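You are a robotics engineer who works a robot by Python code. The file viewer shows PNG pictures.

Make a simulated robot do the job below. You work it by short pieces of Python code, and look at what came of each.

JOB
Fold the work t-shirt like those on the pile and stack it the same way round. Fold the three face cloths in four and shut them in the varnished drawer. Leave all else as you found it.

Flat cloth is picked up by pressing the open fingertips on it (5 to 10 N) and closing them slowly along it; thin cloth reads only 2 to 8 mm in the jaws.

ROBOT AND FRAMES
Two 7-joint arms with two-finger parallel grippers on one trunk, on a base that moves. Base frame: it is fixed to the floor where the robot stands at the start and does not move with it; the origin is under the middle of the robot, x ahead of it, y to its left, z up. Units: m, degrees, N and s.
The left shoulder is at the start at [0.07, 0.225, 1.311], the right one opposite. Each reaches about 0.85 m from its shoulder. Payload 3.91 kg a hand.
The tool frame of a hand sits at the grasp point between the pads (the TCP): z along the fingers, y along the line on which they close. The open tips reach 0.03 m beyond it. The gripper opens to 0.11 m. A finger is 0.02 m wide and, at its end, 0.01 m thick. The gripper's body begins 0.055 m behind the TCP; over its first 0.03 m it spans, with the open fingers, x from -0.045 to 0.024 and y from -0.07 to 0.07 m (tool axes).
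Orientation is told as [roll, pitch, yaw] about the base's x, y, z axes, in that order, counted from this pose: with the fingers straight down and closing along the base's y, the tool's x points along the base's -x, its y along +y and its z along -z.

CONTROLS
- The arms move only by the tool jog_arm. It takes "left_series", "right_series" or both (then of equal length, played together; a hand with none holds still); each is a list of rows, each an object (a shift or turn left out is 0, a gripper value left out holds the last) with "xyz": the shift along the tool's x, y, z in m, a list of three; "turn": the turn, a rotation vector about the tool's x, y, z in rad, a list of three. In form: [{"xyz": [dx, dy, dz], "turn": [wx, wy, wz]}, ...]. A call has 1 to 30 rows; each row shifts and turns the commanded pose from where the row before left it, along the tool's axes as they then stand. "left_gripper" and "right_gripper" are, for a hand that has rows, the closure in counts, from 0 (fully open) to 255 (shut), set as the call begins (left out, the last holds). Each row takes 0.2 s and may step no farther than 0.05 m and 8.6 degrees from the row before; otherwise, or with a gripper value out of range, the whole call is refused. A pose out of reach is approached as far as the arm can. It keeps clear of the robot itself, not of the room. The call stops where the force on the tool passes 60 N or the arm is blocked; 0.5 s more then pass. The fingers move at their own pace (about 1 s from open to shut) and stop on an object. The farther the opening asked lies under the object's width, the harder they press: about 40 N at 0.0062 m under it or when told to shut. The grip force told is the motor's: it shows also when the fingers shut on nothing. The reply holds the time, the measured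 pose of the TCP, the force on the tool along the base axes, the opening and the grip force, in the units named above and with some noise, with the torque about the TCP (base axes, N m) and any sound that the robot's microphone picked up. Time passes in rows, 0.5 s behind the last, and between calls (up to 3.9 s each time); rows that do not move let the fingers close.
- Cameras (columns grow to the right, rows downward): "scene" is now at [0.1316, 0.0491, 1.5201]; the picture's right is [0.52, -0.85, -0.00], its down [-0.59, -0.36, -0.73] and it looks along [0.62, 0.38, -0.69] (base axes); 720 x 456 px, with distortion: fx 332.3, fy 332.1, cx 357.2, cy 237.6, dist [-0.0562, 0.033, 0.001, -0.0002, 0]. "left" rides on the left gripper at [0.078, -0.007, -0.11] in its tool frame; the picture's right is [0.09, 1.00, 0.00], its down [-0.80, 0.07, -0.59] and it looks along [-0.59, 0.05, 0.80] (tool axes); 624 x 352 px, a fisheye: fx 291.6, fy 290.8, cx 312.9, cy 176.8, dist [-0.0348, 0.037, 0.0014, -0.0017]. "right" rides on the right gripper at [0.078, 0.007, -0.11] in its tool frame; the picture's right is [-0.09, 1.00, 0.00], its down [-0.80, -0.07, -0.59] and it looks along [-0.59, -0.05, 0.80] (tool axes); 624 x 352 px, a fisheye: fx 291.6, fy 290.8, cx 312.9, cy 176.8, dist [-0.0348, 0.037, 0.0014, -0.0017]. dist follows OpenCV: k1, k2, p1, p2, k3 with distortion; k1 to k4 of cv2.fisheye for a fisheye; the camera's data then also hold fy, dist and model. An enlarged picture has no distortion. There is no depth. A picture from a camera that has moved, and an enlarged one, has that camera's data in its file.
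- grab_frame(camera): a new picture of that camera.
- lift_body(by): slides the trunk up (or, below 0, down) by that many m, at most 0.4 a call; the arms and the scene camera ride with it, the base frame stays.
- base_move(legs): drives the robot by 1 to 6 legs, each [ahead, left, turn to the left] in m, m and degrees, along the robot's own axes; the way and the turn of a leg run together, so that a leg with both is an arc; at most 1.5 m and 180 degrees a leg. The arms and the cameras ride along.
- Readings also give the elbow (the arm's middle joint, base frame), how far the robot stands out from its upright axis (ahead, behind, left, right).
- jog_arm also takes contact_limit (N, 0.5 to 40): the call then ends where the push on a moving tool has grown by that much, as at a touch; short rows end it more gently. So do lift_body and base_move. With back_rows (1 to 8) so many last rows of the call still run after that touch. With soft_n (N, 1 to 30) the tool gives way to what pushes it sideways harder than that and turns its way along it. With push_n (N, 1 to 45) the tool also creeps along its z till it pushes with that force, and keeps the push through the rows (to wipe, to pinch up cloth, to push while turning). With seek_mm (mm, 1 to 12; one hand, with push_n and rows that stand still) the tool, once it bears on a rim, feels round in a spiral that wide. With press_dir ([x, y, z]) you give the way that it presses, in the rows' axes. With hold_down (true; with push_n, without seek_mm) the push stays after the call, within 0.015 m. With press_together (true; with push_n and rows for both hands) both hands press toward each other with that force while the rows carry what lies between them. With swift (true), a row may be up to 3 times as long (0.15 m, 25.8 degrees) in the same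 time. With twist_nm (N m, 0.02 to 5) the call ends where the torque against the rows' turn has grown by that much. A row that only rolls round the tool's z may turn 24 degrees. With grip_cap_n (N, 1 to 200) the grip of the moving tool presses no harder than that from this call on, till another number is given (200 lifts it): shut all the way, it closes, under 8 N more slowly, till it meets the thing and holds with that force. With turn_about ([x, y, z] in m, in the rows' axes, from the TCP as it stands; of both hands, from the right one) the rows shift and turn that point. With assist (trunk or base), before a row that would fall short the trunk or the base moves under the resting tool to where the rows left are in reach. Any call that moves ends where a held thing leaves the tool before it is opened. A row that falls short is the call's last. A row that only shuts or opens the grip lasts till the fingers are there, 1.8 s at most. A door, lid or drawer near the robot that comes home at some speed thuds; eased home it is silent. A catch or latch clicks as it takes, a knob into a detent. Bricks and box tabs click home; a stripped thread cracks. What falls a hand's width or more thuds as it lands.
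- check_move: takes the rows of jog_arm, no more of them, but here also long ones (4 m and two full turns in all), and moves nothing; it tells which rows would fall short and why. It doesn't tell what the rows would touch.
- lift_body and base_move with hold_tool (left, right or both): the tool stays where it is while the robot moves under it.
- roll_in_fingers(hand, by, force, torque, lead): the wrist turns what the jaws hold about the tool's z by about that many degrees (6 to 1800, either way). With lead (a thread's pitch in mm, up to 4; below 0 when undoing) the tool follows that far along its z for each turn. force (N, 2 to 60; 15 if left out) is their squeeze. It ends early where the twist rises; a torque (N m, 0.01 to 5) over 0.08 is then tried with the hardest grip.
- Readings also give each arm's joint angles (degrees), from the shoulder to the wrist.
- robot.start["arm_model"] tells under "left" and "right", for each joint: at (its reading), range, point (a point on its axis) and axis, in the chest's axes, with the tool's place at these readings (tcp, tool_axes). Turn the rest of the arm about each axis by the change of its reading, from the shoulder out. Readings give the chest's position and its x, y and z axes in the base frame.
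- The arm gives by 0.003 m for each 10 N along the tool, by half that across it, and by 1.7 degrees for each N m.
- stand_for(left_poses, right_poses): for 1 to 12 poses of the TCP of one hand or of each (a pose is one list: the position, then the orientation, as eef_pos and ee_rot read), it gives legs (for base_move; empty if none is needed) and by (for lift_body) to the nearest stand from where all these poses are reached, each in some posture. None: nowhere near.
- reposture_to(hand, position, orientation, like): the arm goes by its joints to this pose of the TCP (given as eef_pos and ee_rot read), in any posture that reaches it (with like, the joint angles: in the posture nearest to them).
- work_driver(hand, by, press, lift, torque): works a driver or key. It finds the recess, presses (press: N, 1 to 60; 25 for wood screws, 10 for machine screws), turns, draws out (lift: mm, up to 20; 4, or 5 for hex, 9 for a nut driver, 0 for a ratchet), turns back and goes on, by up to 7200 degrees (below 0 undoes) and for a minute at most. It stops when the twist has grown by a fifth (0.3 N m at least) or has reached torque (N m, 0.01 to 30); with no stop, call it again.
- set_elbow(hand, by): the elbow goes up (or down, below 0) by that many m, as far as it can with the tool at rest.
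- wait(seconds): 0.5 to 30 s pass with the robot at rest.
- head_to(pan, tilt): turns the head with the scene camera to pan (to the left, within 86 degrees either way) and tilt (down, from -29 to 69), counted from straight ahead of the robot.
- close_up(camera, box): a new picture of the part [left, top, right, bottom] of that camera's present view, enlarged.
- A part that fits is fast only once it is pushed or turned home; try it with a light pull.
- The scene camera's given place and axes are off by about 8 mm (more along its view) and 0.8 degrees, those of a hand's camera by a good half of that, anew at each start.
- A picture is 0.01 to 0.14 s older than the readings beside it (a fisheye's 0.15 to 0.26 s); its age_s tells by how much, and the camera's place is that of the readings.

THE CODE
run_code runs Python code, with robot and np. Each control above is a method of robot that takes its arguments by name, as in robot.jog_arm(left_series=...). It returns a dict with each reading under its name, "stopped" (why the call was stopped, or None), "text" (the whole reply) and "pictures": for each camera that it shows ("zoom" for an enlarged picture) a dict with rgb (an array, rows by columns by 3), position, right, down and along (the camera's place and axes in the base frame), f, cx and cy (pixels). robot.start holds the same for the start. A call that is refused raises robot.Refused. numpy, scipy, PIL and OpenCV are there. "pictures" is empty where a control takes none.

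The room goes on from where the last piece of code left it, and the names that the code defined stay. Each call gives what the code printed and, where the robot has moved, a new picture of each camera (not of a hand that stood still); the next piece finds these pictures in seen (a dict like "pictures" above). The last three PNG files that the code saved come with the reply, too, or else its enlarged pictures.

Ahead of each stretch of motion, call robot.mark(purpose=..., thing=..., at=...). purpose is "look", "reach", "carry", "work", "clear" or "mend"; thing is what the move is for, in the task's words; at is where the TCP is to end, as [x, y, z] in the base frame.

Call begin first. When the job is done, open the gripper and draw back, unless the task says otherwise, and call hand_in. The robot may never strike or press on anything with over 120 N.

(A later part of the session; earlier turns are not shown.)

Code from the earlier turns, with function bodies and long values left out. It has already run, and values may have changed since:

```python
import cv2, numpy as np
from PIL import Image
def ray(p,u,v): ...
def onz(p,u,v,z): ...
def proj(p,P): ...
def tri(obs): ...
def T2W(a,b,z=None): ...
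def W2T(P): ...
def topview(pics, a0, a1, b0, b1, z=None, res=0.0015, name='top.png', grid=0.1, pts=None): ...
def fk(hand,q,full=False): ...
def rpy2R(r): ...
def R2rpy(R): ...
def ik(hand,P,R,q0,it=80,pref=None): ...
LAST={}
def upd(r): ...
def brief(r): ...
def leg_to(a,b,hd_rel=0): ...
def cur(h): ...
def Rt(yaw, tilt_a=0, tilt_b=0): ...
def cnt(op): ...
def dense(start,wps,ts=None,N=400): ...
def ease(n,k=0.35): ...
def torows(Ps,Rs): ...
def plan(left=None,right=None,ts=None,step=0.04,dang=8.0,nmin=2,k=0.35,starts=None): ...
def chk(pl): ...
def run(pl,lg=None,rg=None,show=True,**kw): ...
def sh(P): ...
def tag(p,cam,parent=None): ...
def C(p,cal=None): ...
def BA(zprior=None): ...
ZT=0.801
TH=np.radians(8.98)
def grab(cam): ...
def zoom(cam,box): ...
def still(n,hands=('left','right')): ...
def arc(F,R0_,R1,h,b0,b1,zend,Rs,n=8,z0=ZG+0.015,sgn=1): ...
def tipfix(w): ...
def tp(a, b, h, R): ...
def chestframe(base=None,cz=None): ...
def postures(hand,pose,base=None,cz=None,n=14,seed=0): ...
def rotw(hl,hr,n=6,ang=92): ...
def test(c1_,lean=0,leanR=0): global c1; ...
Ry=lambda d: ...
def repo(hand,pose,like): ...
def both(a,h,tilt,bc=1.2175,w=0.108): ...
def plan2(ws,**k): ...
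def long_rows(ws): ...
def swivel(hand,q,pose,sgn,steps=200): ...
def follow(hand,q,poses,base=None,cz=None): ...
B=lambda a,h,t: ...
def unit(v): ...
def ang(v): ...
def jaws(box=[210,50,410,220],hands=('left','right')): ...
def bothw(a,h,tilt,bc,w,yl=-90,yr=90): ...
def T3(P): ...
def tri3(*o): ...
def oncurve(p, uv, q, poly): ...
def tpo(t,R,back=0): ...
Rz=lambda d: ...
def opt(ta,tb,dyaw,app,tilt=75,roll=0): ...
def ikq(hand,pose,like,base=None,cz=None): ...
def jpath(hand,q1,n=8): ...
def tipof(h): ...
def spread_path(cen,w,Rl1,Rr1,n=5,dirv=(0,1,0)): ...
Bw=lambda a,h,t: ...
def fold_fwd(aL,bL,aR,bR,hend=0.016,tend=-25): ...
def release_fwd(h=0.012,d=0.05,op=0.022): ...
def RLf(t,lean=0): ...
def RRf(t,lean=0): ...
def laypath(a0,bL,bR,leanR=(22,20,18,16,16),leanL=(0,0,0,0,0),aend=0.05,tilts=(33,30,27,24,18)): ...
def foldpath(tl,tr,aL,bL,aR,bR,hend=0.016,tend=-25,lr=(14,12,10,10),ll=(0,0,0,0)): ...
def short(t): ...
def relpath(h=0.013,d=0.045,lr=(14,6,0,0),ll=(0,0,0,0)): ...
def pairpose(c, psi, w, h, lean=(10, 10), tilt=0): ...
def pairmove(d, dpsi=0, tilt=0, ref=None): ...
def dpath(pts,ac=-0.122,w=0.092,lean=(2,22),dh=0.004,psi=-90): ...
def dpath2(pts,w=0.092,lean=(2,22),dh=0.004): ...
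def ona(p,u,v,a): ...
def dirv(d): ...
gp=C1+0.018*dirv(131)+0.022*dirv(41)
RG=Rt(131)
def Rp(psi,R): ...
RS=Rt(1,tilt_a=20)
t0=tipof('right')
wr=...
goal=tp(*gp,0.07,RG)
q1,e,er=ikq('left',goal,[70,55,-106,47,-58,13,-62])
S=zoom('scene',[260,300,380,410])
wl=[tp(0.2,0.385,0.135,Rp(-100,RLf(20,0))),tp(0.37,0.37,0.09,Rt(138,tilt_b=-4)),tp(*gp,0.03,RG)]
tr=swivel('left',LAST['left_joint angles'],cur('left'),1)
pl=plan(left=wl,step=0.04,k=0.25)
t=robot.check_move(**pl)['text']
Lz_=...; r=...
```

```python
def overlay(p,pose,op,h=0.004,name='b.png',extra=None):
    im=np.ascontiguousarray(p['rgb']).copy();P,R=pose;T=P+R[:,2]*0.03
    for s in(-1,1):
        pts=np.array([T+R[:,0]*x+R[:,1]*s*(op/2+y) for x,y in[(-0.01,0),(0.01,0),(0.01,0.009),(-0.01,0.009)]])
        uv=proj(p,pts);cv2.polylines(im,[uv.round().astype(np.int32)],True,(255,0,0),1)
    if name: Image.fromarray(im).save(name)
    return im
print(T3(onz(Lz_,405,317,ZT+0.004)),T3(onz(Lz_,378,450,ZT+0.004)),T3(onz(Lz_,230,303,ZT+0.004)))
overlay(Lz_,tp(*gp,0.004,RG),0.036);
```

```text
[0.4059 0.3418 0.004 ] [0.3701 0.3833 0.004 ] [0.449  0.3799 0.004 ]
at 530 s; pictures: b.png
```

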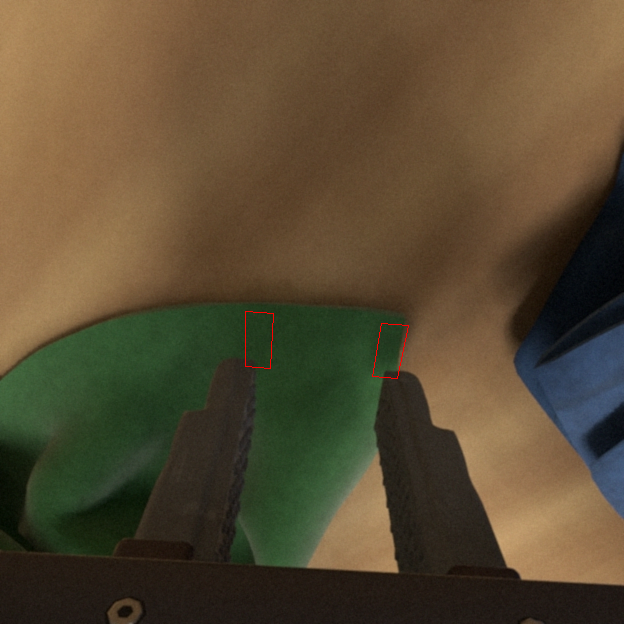

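```python
gp=np.array([0.406,0.342])+0.018*dirv(131)+0.0215*dirv(41)
w=tp(*gp,0.005,RG)
robot.mark(purpose="reach", thing="green face cloth", at=w[0].tolist())
r=run(plan(left=[tp(*gp,0.018,RG),w],nmin=4,k=0.4),show=False)
r=run(still(4,('left',)),push_n=8,show=False);print(tipof('left'),LAST['left_ft_force'])
r=run(still(10,('left',)),lg=255,push_n=8,grip_cap_n=7)
print(tipof('left'));jaws([230,50,400,190],('left',))
```

```text
[0.4103 0.3693 0.0021] [-0.7, 2.5, 8.5]
t 537.5 stopped None
  left ab [0.4108 0.3687] z 0.8334 rot [0.1, 0.1, 140.1] F [0.1, -0.3, 7.7] open 0.0056 gf 8.9 q [76.1, 55.7, -117.4, 52.7, -52.8, 15.7, -55.4]
  right ab [-0.2511  0.3873] z 0.9743 rot [-34.4, -15.5, 23.6] F [-1.4, 1.9, 1.5] open 0.0452 gf 0.1 q [76.1, 65.3, -116.7, 142.8, -22.8, -54.6, 39.8]
  base ab [-0.1995  0.7442] hd -70.2 chest z 1.3093 out [0.57, 0.26, 0.6, 0.56]
   ["left joints allow a turn about the tool's z of: [130.0, -260.0]"]
[0.4108 0.3686 0.0024]
at 538 s; pictures: scene, left, b.png
```

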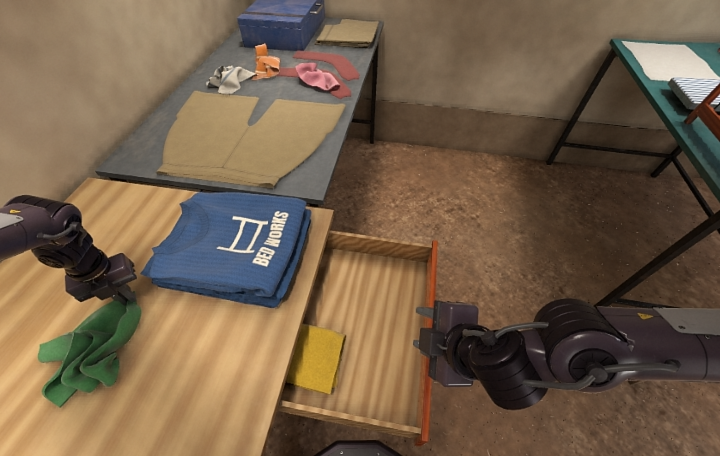

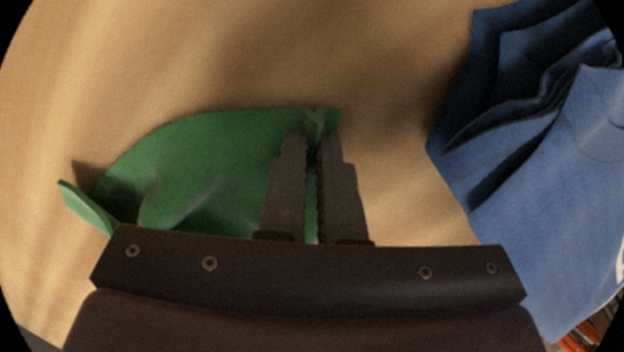

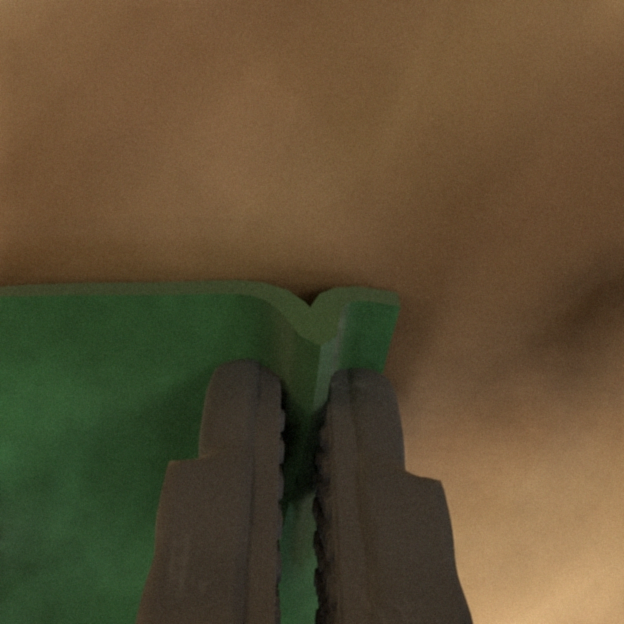

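```python
def hdrel(): return LAST['robot x, y, heading'][2]-np.degrees(TH)
def B2T(x,y,base=None):
    if base is None: base=(*W2T(np.array(LAST['robot x, y, heading'][:2])),hdrel())
    return np.array(base[:2])+x*dirv(base[2])+y*dirv(base[2]+90)
hd=hdrel();print(hd)
wl=[tp(0.41,0.372,0.05,RG),tp(0.40,0.42,0.2,Rp(-115,RLf(12))),tp(0.37,0.52,0.35,Rp(-65,RLf(30))),tp(0.33,0.62,0.425,Rp(-25,RLf(45)))]
RR0=Rp(hd+40,Rt(0,tilt_a=76))
for xy in [(0.45,-0.17),(0.5,-0.2)]:
    goal=tp(*B2T(*xy),0.2,RR0);postures('right',goal)
    pl=plan(left=wl,right=[tp(*B2T(0.42,-0.06),0.17,Rp(hd+15,RRf(45,15))),tp(*B2T(0.45,-0.12),0.19,Rp(hd+30,Rt(45,tilt_a=62))),tp(*B2T(*xy),0.2,Rp(hd+40,Rt(15,tilt_a=72))),goal],step=0.04,k=0.2);print(len(pl['left_series']),short(robot.check_move(**pl)['text']))
print(follow('left',LAST['left_joint angles'],wl))
```

```text
-79.18
    right [  45.   83. -101.  124.   30.    3.   55.] margin 20 elbow [ 0.1  -0.52 -0.04]
    right [-21.  -0.  28. 121. -69. -10.  15.] margin 15 elbow [-0.03 -0.23 -0.29]
    right [-17.  78. -34. 125.  19.   5.  50.] margin 19 elbow [ 0.06 -0.52 -0.07]
    right [-26.  10.  21. 122. -57.  -4.  19.] margin 22 elbow [-0.05 -0.29 -0.27]
    right [-34.  65.  -9. 125.   3.   6.  44.] margin 19 elbow [ 0.01 -0.5  -0.12]
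    right [ 20.  83. -75. 124.  26.   4.  54.] margin 20 elbow [ 0.09 -0.52 -0.05]
21 left hand would fall short: row 18, 19, 20, 21 (row 18: joint 4, 5 at its end (1 is at the shou
    right [ 50.  81. -99. 116.  25.   7.  62.] margin 28 elbow [ 0.12 -0.52 -0.05]
    right [-18.  69. -19. 116.   2.   9.  51.] margin 28 elbow [ 0.05 -0.5  -0.11]
    right [-16.  15.  22. 113. -59.  -4.  21.] margin 25 elbow [ 0.01 -0.31 -0.28]
    right [ 17.  80. -63. 116.  19.   8.  59.] margin 28 elbow [ 0.1  -0.52 -0.06]
21 left hand would fall short: row 18, 19, 20, 21 (row 18: joint 4, 5 at its end (1 is at the shou
(array([ 83.3838, 146.    , -37.8749, 143.    , -83.    ,   5.6504,
        68.2576]), np.float64(0.07111660520858794), np.float64(12.749822279582007))
at 538 s; pictures: scene
```

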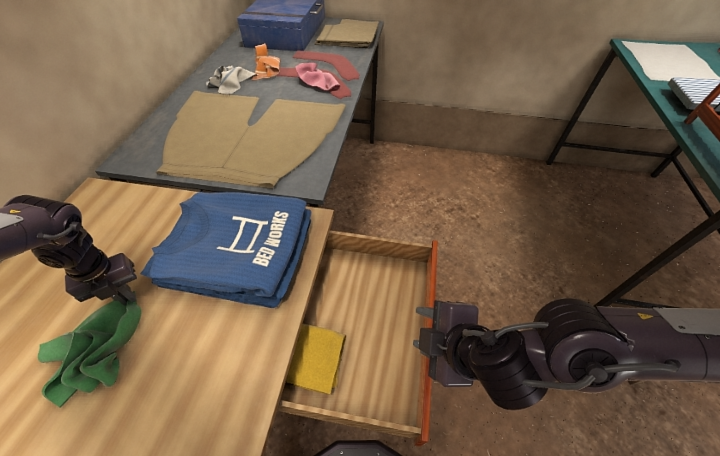

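```python
for (a,b),ps,tl_ in[((0.42,0.52),-40,38),((0.42,0.56),-35,40),((0.40,0.52),-45,40),((0.44,0.55),-30,40)]:
    wl=[tp(0.41,0.372,0.05,RG),tp(0.41,0.41,0.2,Rp(-118,RLf(12))),tp(0.415,0.47,0.34,Rp(-78,RLf(28))),tp(a,b,0.425,Rp(ps,RLf(tl_)))]
    pl=plan(left=wl,step=0.04,k=0.2);print((a,b),ps,len(pl['left_series']),short(robot.check_move(**pl)['text']))
    q,e,er=follow('left',LAST['left_joint angles'],wl);print('   ',q.round(0),round(e,3))
```

```text
(0.42, 0.52) -40 19 every row is in reach
    [ 78. 121. -49. 125. -83.  -4.  45.] 0.006
(0.42, 0.56) -35 19 every row is in reach
    [ 81. 129. -51. 130. -83.  -4.  47.] 0.001
(0.4, 0.52) -45 18 every row is in reach
    [ 85. 124. -53. 130. -83.  -3.  42.] 0.003
(0.44, 0.55) -30 20 every row is in reach
    [ 75. 125. -49. 126. -83.  -8.  52.] 0.004
at 538 s; pictures: scene
```

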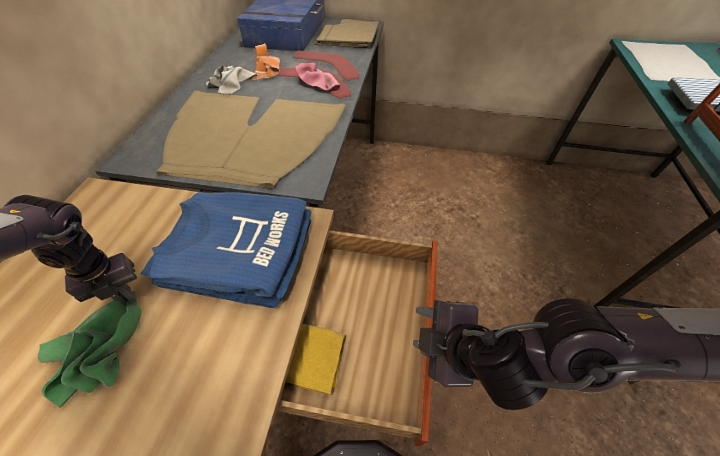

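```python
wl=[tp(0.41,0.372,0.05,RG),tp(0.41,0.415,0.2,Rp(-118,RLf(12))),tp(0.415,0.49,0.34,Rp(-76,RLf(28))),tp(0.42,0.56,0.425,Rp(-35,RLf(40)))]
xy=(0.5,-0.2);goal=tp(*B2T(*xy),0.2,RR0)
pl=plan(left=wl,right=[tp(*B2T(0.40,-0.03),0.16,Rp(hd+10,RRf(38,18))),tp(*B2T(0.44,-0.09),0.18,Rp(hd+22,Rt(60,tilt_a=55))),tp(*B2T(0.48,-0.16),0.2,Rp(hd+35,Rt(25,tilt_a=69))),goal],ts=[0.17,0.45,0.72,1],step=0.035,k=0.25,dang=7)
t=robot.check_move(**pl)['text'];print(len(pl['left_series']),short(t))
if 'every row' in t:
    robot.mark(purpose="carry", thing="green face cloth", at=wl[-1][0].tolist())
    r=run(pl,lg=255,rg=cnt(0.05),grip_cap_n=25)
    if not r['stopped'] and r['left_opening']>0.002:
        r=robot.base_move(legs=[leg_to(-0.22,0.78,-25)],hold_tool='left');brief(r)
        print(tipof('left'),tipof('right'))
```

```text
30 every row is in reach
t 544.6 stopped None
  left ab [0.4035 0.5715] z 1.2448 rot [39.9, 0.0, -116.3] F [0.4, -2.2, -0.8] open 0.0043 gf 22.6 q [73.0, 135.1, -49.4, 131.8, -75.0, -1.2, 48.6]
  right ab [-0.325   0.2334] z 1.0096 rot [-0.3, -75.9, -29.8] F [-0.8, 4.8, -0.5] open 0.0502 gf 0.2 q [69.3, 80.6, -120.1, 115.9, 28.2, 6.8, 64.2]
  base ab [-0.1995  0.7441] hd -70.2 chest z 1.3089 out [0.53, 0.26, 0.59, 0.59]
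   ["left joints allow a turn about the tool's z of: [220.0, -120.0]", "right joints allow a turn about the tool's z of: [110.0, -240.0]"]
t 546.9 stopped None
  left ab [0.4035 0.5695] z 1.2444 rot [40.0, 0.2, -115.9] F [1.2, -2.2, -1.9] open 0.0043 gf 22.6 q [56.8, 107.8, -30.3, 126.3, -83.9, -8.9, 55.4]
  right ab [-0.2168  0.2281] z 1.0098 rot [-0.4, -75.9, -17.7] F [-2.7, 3.4, 1.5] open 0.0502 gf 0.1 q [69.3, 80.6, -120.1, 116.1, 28.1, 6.7, 64.1]
  base ab [-0.2024  0.7546] hd -58.3 chest z 1.3088 out [0.53, 0.26, 0.59, 0.59]
   ['cut short: leg 1']
[0.4194 0.5585 0.4204] [-0.1908  0.2149  0.2015]
at 547 s; pictures: scene, right, left
```

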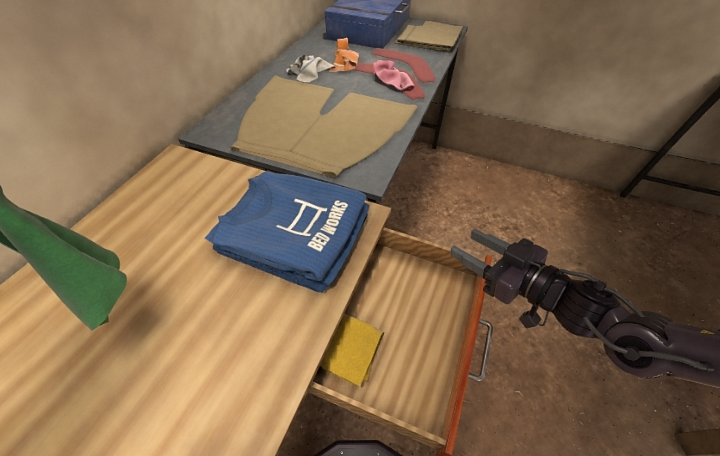

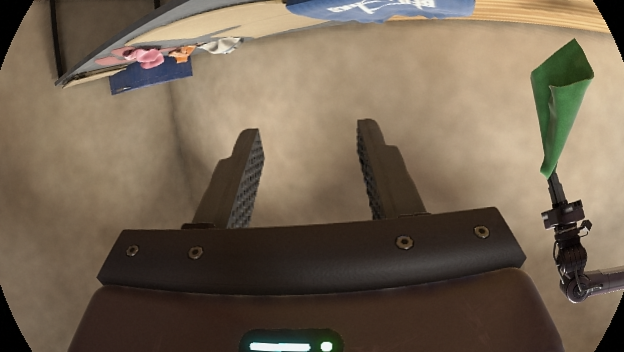

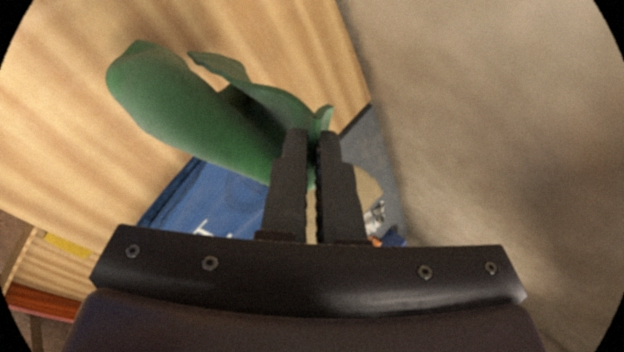

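```python
for s in(1,-1):
    tr=swivel('left',np.clip(LAST['left_joint angles'],-83,200),cur('left'),s)
    print(s)
    for qq,el in tr[::8]+tr[-1:]: print('  ',qq.round(0),el.round(3))
for hd_ in(-55,-40,-25):
    print(hd_);postures('left',cur('left'),base=(-0.21,0.77,hd_))
```

```text
1
   [ 54. 108. -29. 126. -82.  -9.  55.] [0.007 0.512 0.06 ]
   [ 40. 120. -23. 127. -69.  -3.  58.] [-0.01   0.491  0.114]
   [ 30. 134. -24. 128. -54.   2.  63.] [-0.02   0.452  0.176]
   [ 23. 146. -26. 129. -40.   6.  67.] [-0.015  0.407  0.225]
-1
-55
    left [-25. 110.  44. 116. -77. -10.  58.] margin 7 elbow [0.13 0.5  0.1 ]
    left [ -8. 122.  19. 118. -62.  -3.  63.] margin 22 elbow [0.11 0.47 0.16]
-40
    left [116.  51. -97. 102. -78. -14.  55.] margin 6 elbow [0.25 0.44 0.09]
    left [  39.   -1.    4.  110.  -12. -110.  -79.] margin 5 elbow [ 0.27  0.22 -0.22]
    left [  41.   -7.   11.  109.  -29. -111.  -69.] margin 4 elbow [ 0.28  0.19 -0.21]
    left [  40.    9.   -8.  110.   18. -110.  -95.] margin 5 elbow [ 0.27  0.27 -0.21]
    left [-39. 136.  50. 105. -60.  -2.  62.] margin 11 elbow [0.22 0.42 0.17]
-25
    left [109.  28. -90.  87. -74. -14.  48.] margin 10 elbow [0.32 0.35 0.09]
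    left [  46.  -11.   -8.   96.  -16. -103.  -73.] margin 12 elbow [ 0.29  0.16 -0.19]
    left [  47.  -15.   -1.   94.  -37. -104.  -59.] margin 8 elbow [ 0.29  0.15 -0.18]
    left [  48.   -4.  -21.   95.   22. -103.  -99.] margin 12 elbow [ 0.3   0.2  -0.19]
at 547 s; pictures: none, as the robot has not moved
```

```python
t0=tipof('left')
for ps,tl_,hh in[(-35,62,0.42),(-45,58,0.42),(-45,65,0.42)]:
    P=tp(t0[0],t0[1],hh,Rp(ps,RLf(tl_)))
    print(ps,tl_,short(robot.check_move(**plan(left=[P]))['text']))
    q,e,er=follow('left',LAST['left_joint angles'],[tp(t0[0],t0[1],hh,Rp(-35+(ps+35)*f,RLf(40+(tl_-40)*f))) for f in np.linspace(0,1,6)]);print('  ',q.round(0),round(e,3))
    for hd_ in np.linspace(-64,-25,14):
        q,e,er=follow('left',q,[P],base=(-0.21,0.77,hd_))
        if round(hd_)%9==2 or hd_==-25:print('  ',round(hd_),q.round(0),round(e,3))
```

```text
-35 62 every row is in reach
   [ 65. 124. -54. 142. -51. -32.  50.] 0.0
   -61 [ 59. 104. -45. 135. -61. -37.  52.] 0.0
   -52 [ 59.  81. -40. 128. -72. -44.  48.] 0.0
   -43 [ 63.  62. -43. 121. -75. -50.  42.] 0.0
   -34 [ 67.  47. -48. 113. -71. -53.  34.] 0.0
   -25 [ 70.  35. -53. 105. -65. -54.  25.] 0.0
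-45 58 every row is in reach
   [ 71. 128. -60. 138. -44. -17.  36.] 0.0
   -61 [ 65. 111. -52. 133. -51. -22.  38.] 0.0
   -52 [ 63.  89. -45. 127. -60. -28.  35.] 0.0
   -43 [ 66.  69. -46. 119. -66. -34.  30.] 0.0
   -34 [ 70.  53. -50. 111. -66. -37.  25.] 0.0
   -25 [ 73.  39. -54. 103. -63. -38.  18.] 0.0
-45 65 every row is in reach
   [ 73. 133. -69. 141. -31. -23.  28.] 0.0
   -61 [ 69. 115. -63. 136. -36. -28.  31.] 0.0
   -52 [ 67.  95. -57. 131. -44. -33.  30.] 0.0
   -43 [ 69.  76. -56. 124. -49. -37.  25.] 0.0
   -34 [ 71.  60. -58. 116. -49. -39.  20.] 0.0
   -25 [ 74.  45. -61. 108. -47. -39.  14.] 0.0
at 550 s; pictures: scene
```

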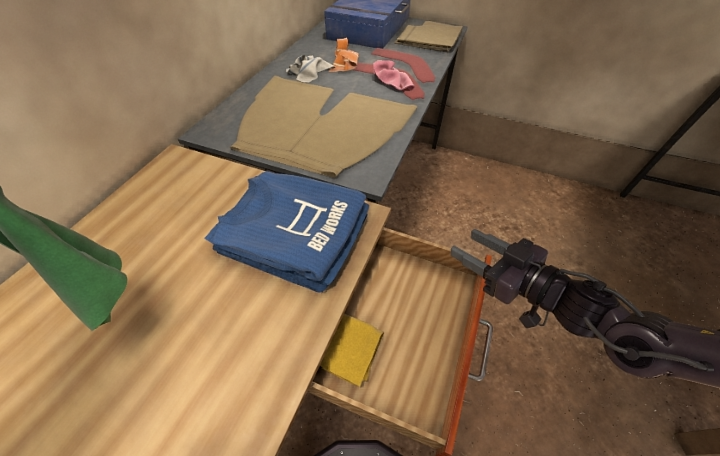

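```python
P=tp(t0[0],t0[1],0.415,Rp(-43,RLf(57)))
robot.mark(purpose="carry", thing="green face cloth", at=P[0].tolist())
r=run(plan(left=[P],nmin=4,k=0.4,dang=6),show=False)
r=robot.base_move(legs=[leg_to(-0.22,0.78,-25)],hold_tool='left');brief(r)
print(tipof('left'),tipof('right'))
```

```text
t 557.7 stopped None
  left ab [0.3993 0.5747] z 1.2322 rot [57.3, 0.1, -124.1] F [0.9, -1.9, -4.8] open 0.0043 gf 22.5 q [72.7, 35.1, -52.4, 99.5, -64.8, -41.9, 17.9]
  right ab [0.1212 0.3803] z 1.0097 rot [-0.1, -76.0, 24.4] F [-2.2, -0.1, 1.1] open 0.0502 gf 0.0 q [69.2, 80.8, -120.2, 116.2, 28.4, 6.8, 63.9]
  base ab [-0.2221  0.7814] hd -15.8 chest z 1.3098 out [0.68, 0.26, 0.46, 0.59]
[0.4178 0.5575 0.415 ] [0.1493 0.388  0.2014]
at 558 s; pictures: scene, right, left
```

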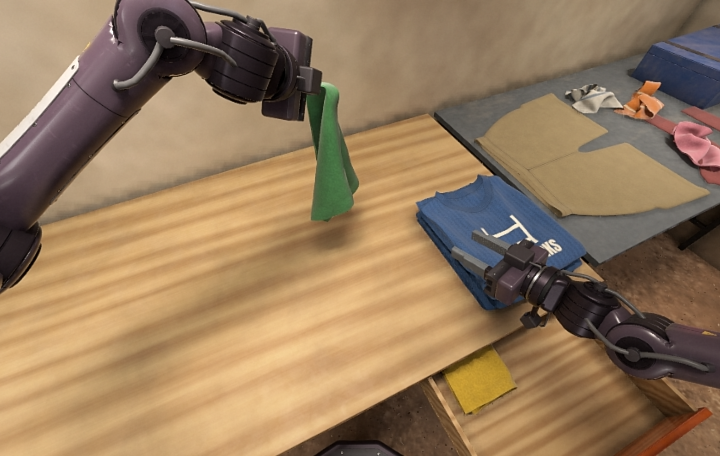

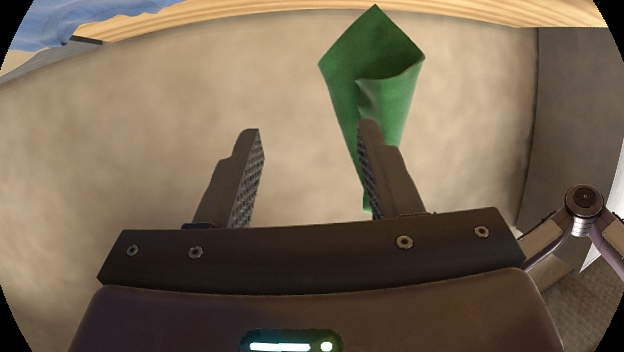

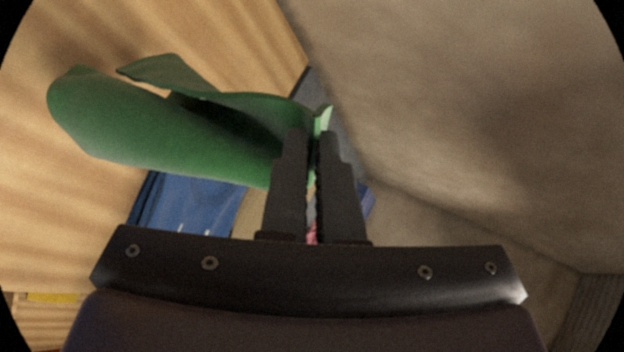

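```python
S=zoom('scene',[270,70,400,235]);Rz_=zoom('right',[290,0,460,220]);Lz_=zoom('left',[30,20,350,220])
Image.fromarray(S['rgb']).resize((1440,912),Image.LANCZOS).save('a.png');Image.fromarray(np.hstack([Lz_['rgb'],Rz_['rgb']])).save('b.png')
```

```text
at 560 s; pictures: a.png, b.png
```

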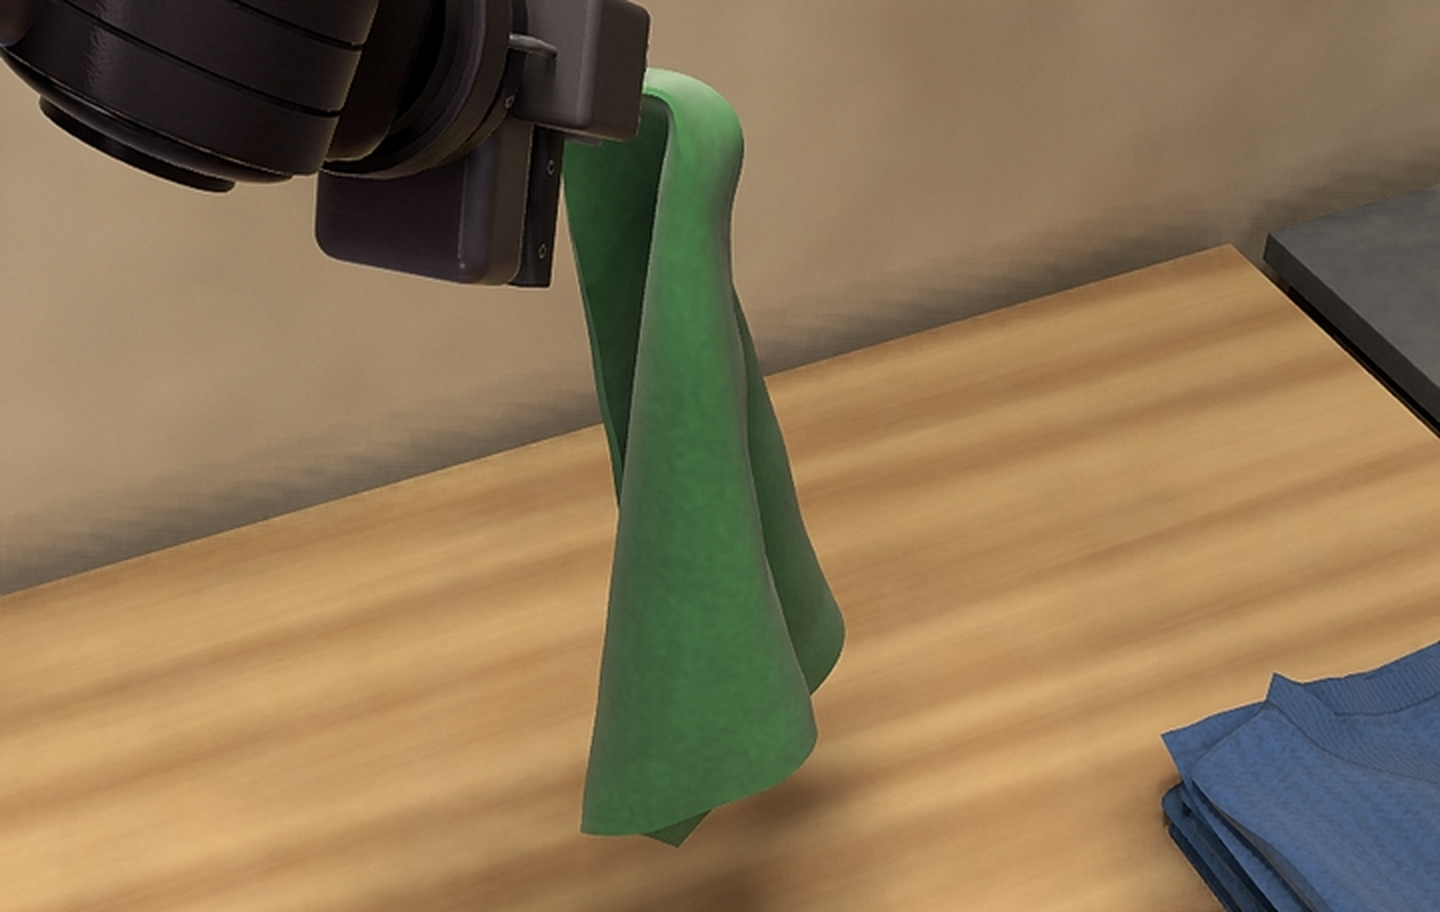

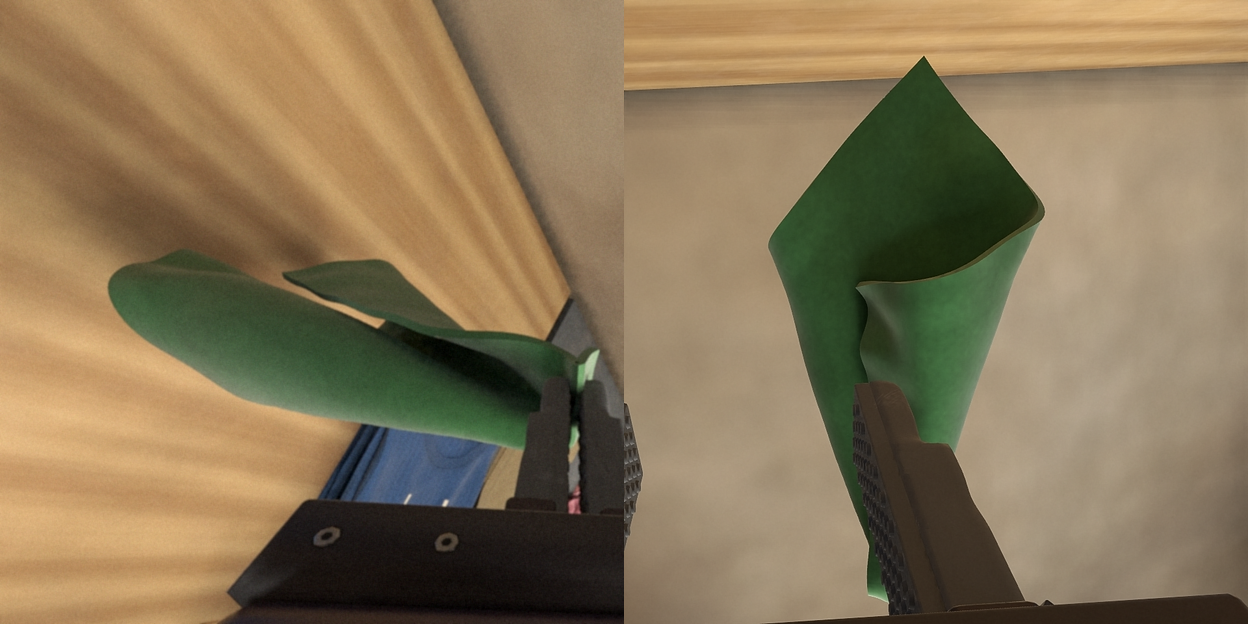

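```python
tri3((S,340,423),(Rz_,299,57))
sil=[(x/2,y/2) for x,y in[(735,280),(747,380),(752,480),(765,550),(790,640),(812,700),(817,735),(800,770),(760,790),(700,815),(640,832),(582,832),(590,760),(605,620),(620,500)]]
for uv in[(233,287),(243,305),(240,345),(243,378),(270,283),(320,276),(380,250),(420,213)]:
    print(uv,end='');oncurve(Rz_,uv,S,sil)
# epipolar lines into the scene picture
im=np.array(Image.fromarray(S['rgb']).resize((1440,912),Image.LANCZOS))
for uv,c in[((233,287),(255,0,0)),((240,345),(255,255,0)),((320,276),(0,0,255)),((420,213),(255,0,255)),((145,245),(0,255,255))]:
    o,d=ray(Rz_,*uv);pts=proj(S,o+np.linspace(0.25,0.65,9)[:,None]*d)*2
    cv2.polylines(im,[pts.round().astype(np.int32)],False,c,1)
    for k,p_ in enumerate(pts):cv2.circle(im,tuple(int(x) for x in p_),3,c,-1)
Image.fromarray(im).save('a.png')
```

```text
[0.4101 0.5676 0.0693] err [0.0014 0.0014]
(233, 287)   [0.3884 0.516  0.1887] err 0.0
(243, 305)   [0.3826 0.5197 0.1992] err 0.0001
(240, 345)   [0.3938 0.5219 0.2244] err 0.0002
(243, 378)   [0.3966 0.5247 0.246 ] err 0.0002
(270, 283)   [0.3534 0.5235 0.1862] err 0.0
(320, 276)   [0.334  0.5431 0.1839] err 0.0001
(380, 250)   [0.338  0.5808 0.1742] err 0.0001
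(420, 213)   [0.3627 0.6213 0.1578] err 0.0007
at 560 s; pictures: a.png
```

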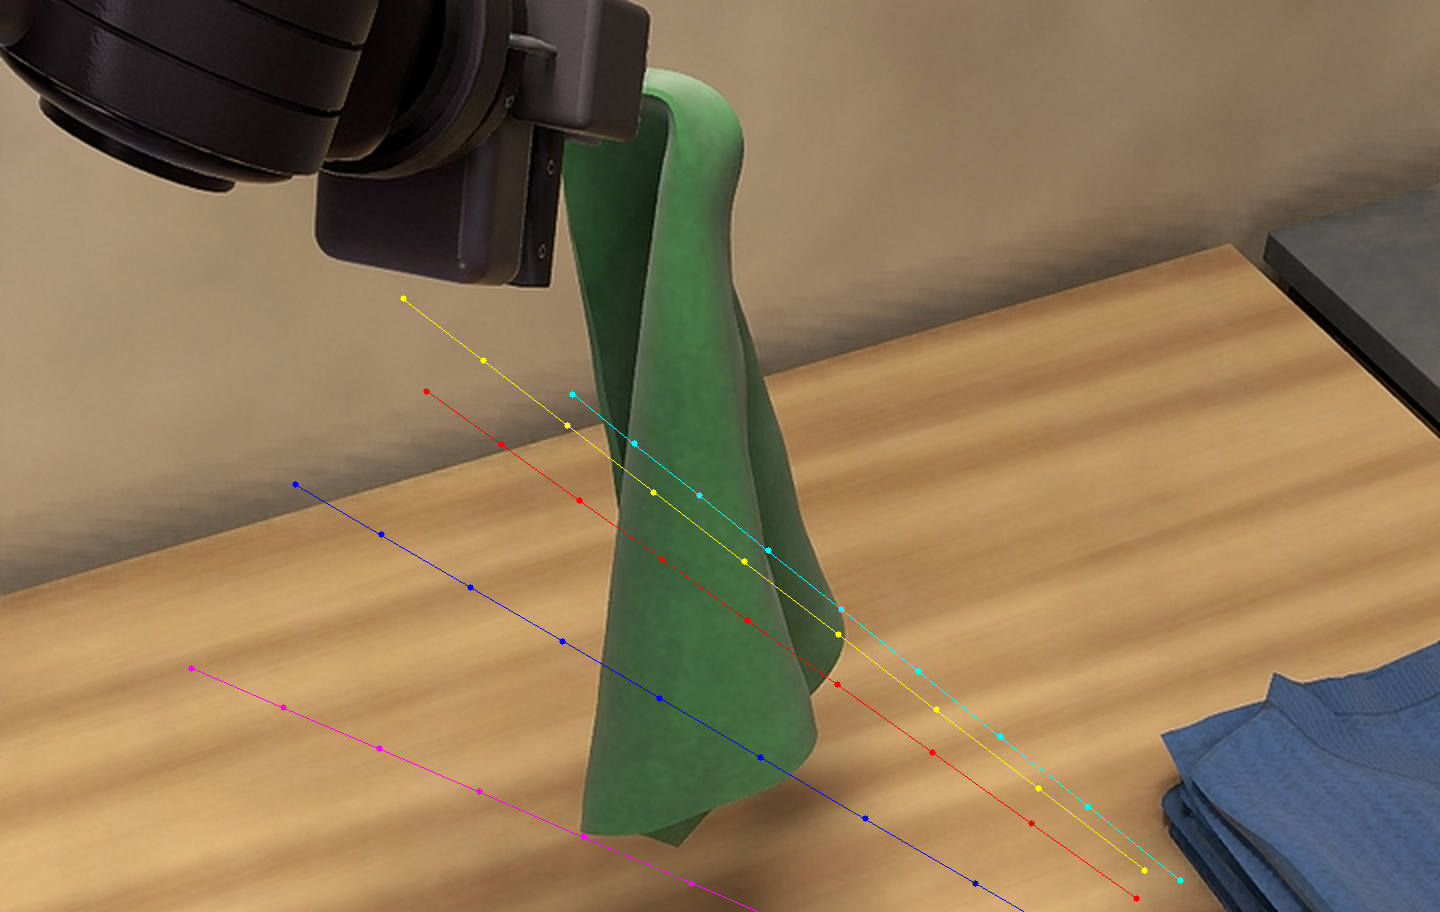

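```python
sil2=[(x/2,y/2) for x,y in[(735,285),(770,400),(800,520),(835,590),(845,635),(835,670),(812,695)]]
for uv in[(145,245),(160,300),(185,380),(215,460)]:
    print(uv,end='');oncurve(Rz_,uv,S,sil2)
# the other side corner, from the left camera, with the edge length
o,d=ray(Lz_,284,274)
for s in(0.30,0.33,0.36,0.39): print('C2?',T3(o+d*s),np.linalg.norm(T3(o+d*s)-tipof('left')).round(3))
Z2=zoom('right',[335,50,400,135]);Image.fromarray(np.clip(Z2['rgb']*1.6,0,255).astype(np.uint8)).save('b.png')
Z3=zoom('scene',[325,150,375,210]);Image.fromarray(np.clip(Z3['rgb']*1.5,0,255).astype(np.uint8)).save('a.png')
```

```text
(145, 245)   [0.4336 0.4755 0.161 ] err 0.0001
(160, 300)   [0.4397 0.485  0.1957] err 0.0001
(185, 380)   [0.4365 0.4984 0.2504] err 0.0001
(215, 460)   [0.422  0.5131 0.3071] err 0.0001
C2? [0.4143 0.5797 0.2055] 0.211
C2? [0.4173 0.5685 0.1778] 0.237
C2? [0.4203 0.5572 0.1502] 0.265
C2? [0.4233 0.5459 0.1225] 0.293
at 560 s; pictures: b.png, a.png
```

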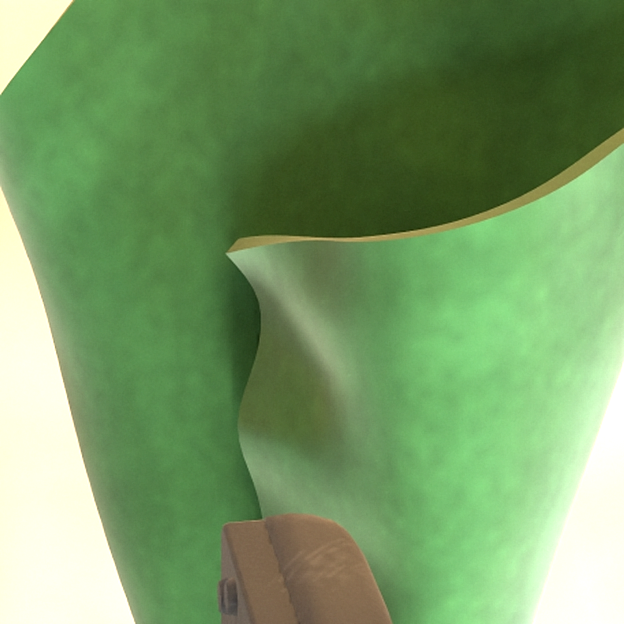

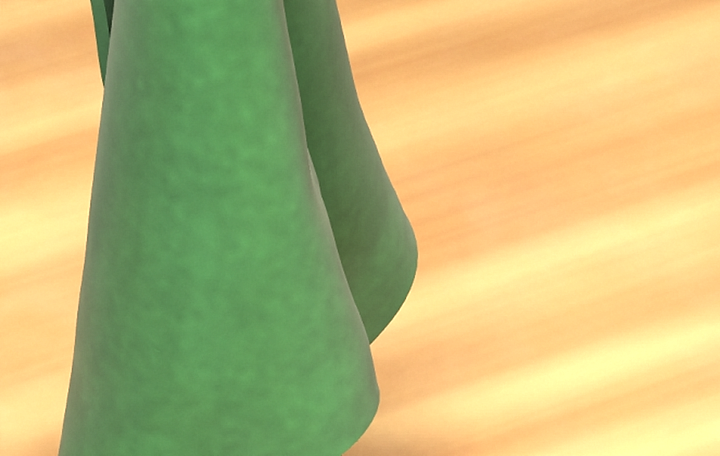

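```python
hd=hdrel();F=(*W2T(np.array(LAST['robot x, y, heading'][:2])),hd)
def fp(x,y,h,R,psi=0): return tp(*B2T(x,y,F),h,Rp(F[2]+psi,R))
def T2B(t): d=np.array(t[:2])-F[:2];return np.r_[d@dirv(F[2]),d@dirv(F[2]+90),t[2:]]
print(T2B(tipof('left')),T2B(tipof('right')))
for x,y,tl_ in[(0.54,0.04,55),(0.5,0.04,57)]:
    wl=[fp(0.62,0.06,0.415,RLf(57),-45),fp(x,y,0.415,RLf(tl_),-83)]
    wr=[fp(0.49,-0.18,0.205,Rt(0,tilt_a=78),60),fp(x-0.06,y-0.17,0.21,Rt(0,tilt_a=80),82)]
    pl=plan(left=wl,right=wr,step=0.02,k=0.45,dang=5);t=robot.check_move(**pl)['text'];print(len(pl['left_series']),short(t))
    print(follow('left',LAST['left_joint angles'],wl)[0].round(0),follow('right',LAST['right_joint angles'],wr)[0].round(0))
    if 'every row' in t:break
```

```text
[0.6748 0.0648 0.415 ] [ 0.5021 -0.2015  0.2014]
19 every row is in reach
[ 73.  45. -49.  95. -73.  21. -30.] [  76.   65. -118.   96.   13.   49.   63.]
at 560 s; pictures: scene
```

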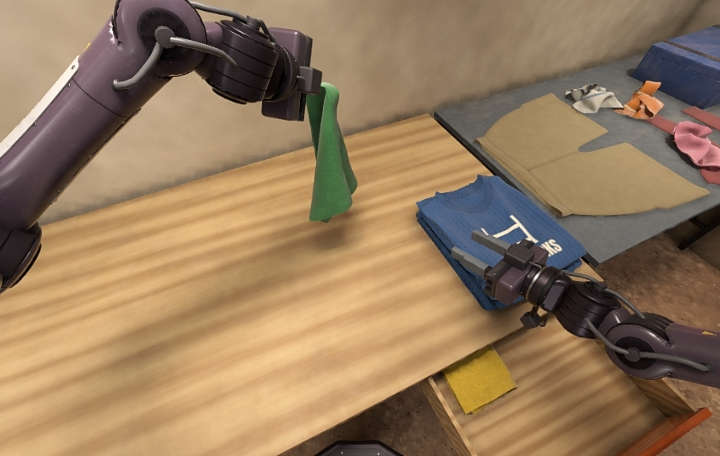

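```python
robot.mark(purpose="reach", thing="green face cloth", at=wr[-1][0].tolist())
r=run(pl,rg=cnt(0.04))
r=upd(robot.wait(seconds=2.5))
print(T2B(tipof('left')),T2B(tipof('right')))
S=zoom('scene',[280,130,430,320]);Rz_=zoom('right',[190,0,440,250]);Lz_=zoom('left',[30,20,350,220])
Image.fromarray(S['rgb']).resize((1440,912),Image.LANCZOS).save('a.png');Image.fromarray(np.hstack([Lz_['rgb'],Rz_['rgb']])).save('b.png')
```

```text
t 564.8 stopped None
  left ab [0.2933 0.6149] z 1.2337 rot [55.2, -0.1, 171.2] F [-1.5, -0.9, -2.6] open 0.004 gf 22.0 q [74.3, 46.1, -50.9, 96.1, -71.3, 22.5, -28.1]
  right ab [0.1446 0.4382] z 1.0152 rot [1.1, -79.8, 64.9] F [-6.4, -1.5, -3.2] open 0.0403 gf 0.0 q [75.3, 66.1, -116.5, 96.6, 11.1, 48.4, 61.8]
  base ab [-0.2221  0.7814] hd -15.9 chest z 1.3101 out [0.63, 0.26, 0.51, 0.56]
   ["left joints allow a turn about the tool's z of: [150.0, -200.0]", "right joints allow a turn about the tool's z of: [120.0, -250.0]"]
[0.5409 0.0403 0.4155] [ 0.4812 -0.129   0.209 ]
at 568 s; pictures: scene, right, left, a.png, b.png
```

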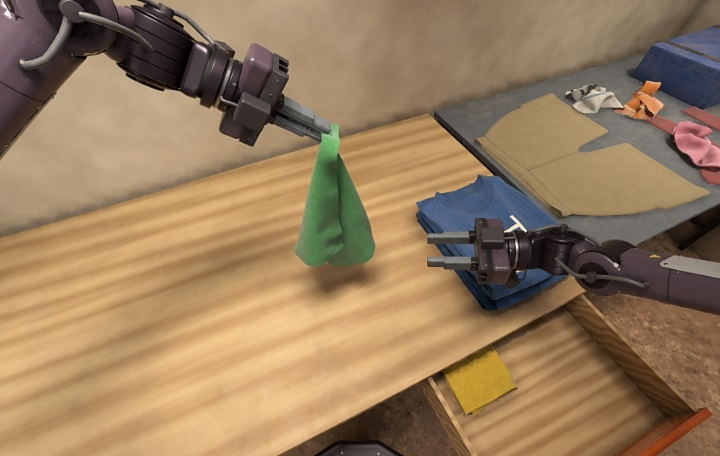

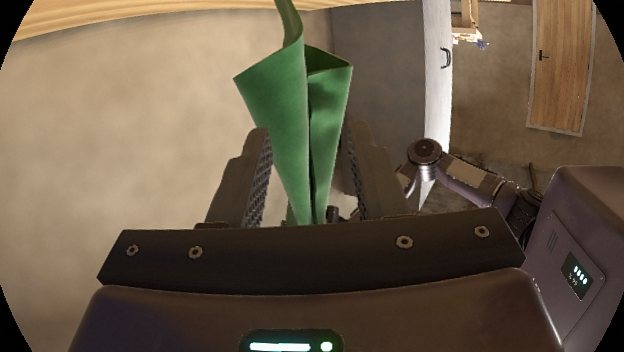

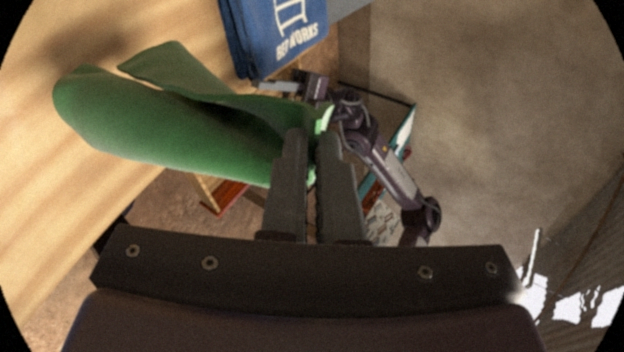

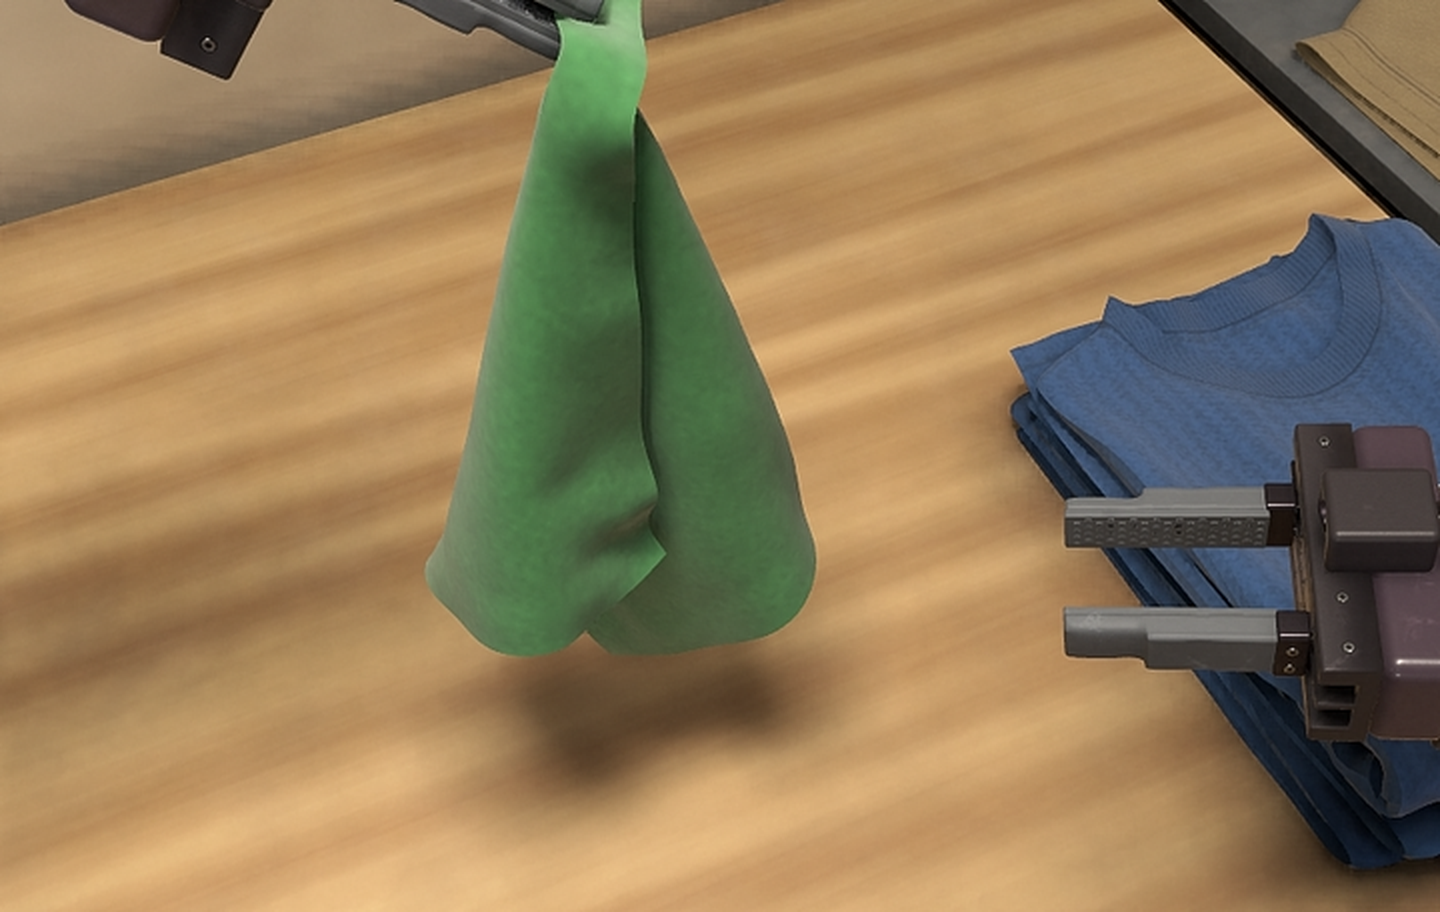

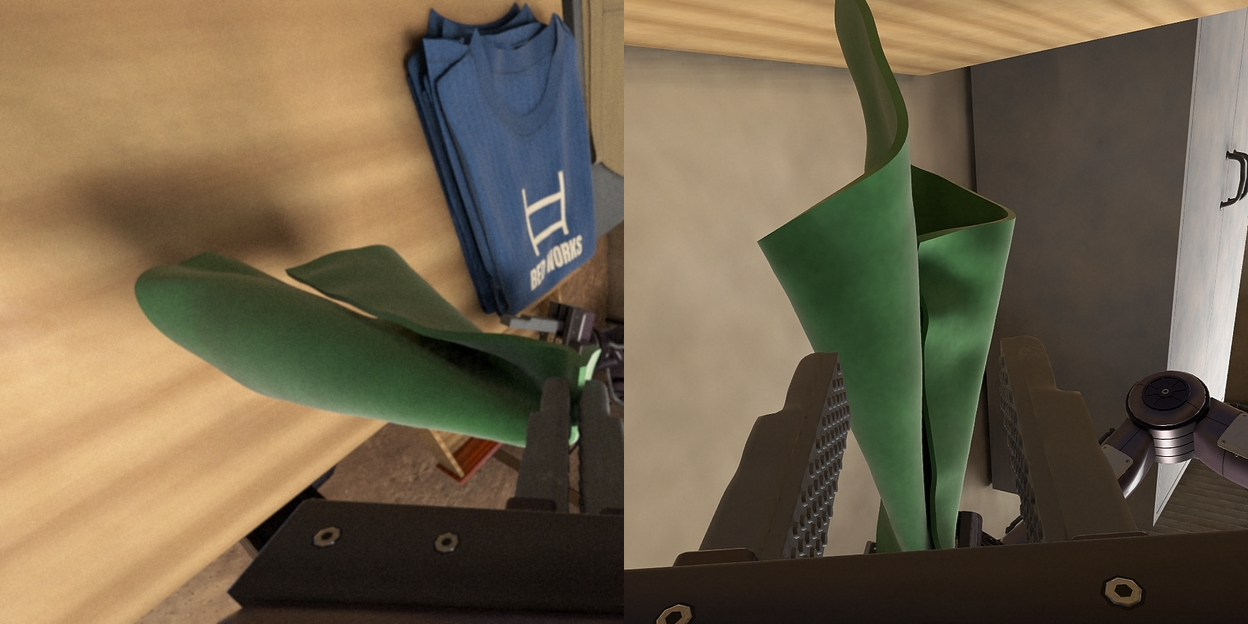

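```python
S=zoom('scene',[310,195,385,280]);Rz_=zoom('right',[270,30,360,160])
Image.fromarray(np.clip(S['rgb']*1.4,0,255).astype(np.uint8)).resize((1440,912),Image.LANCZOS).save('a.png');Image.fromarray(np.clip(Rz_['rgb']*1.6,0,255).astype(np.uint8)).resize((1248,1248),Image.LANCZOS).save('b.png')
```

```text
at 568 s; pictures: a.png, b.png
```

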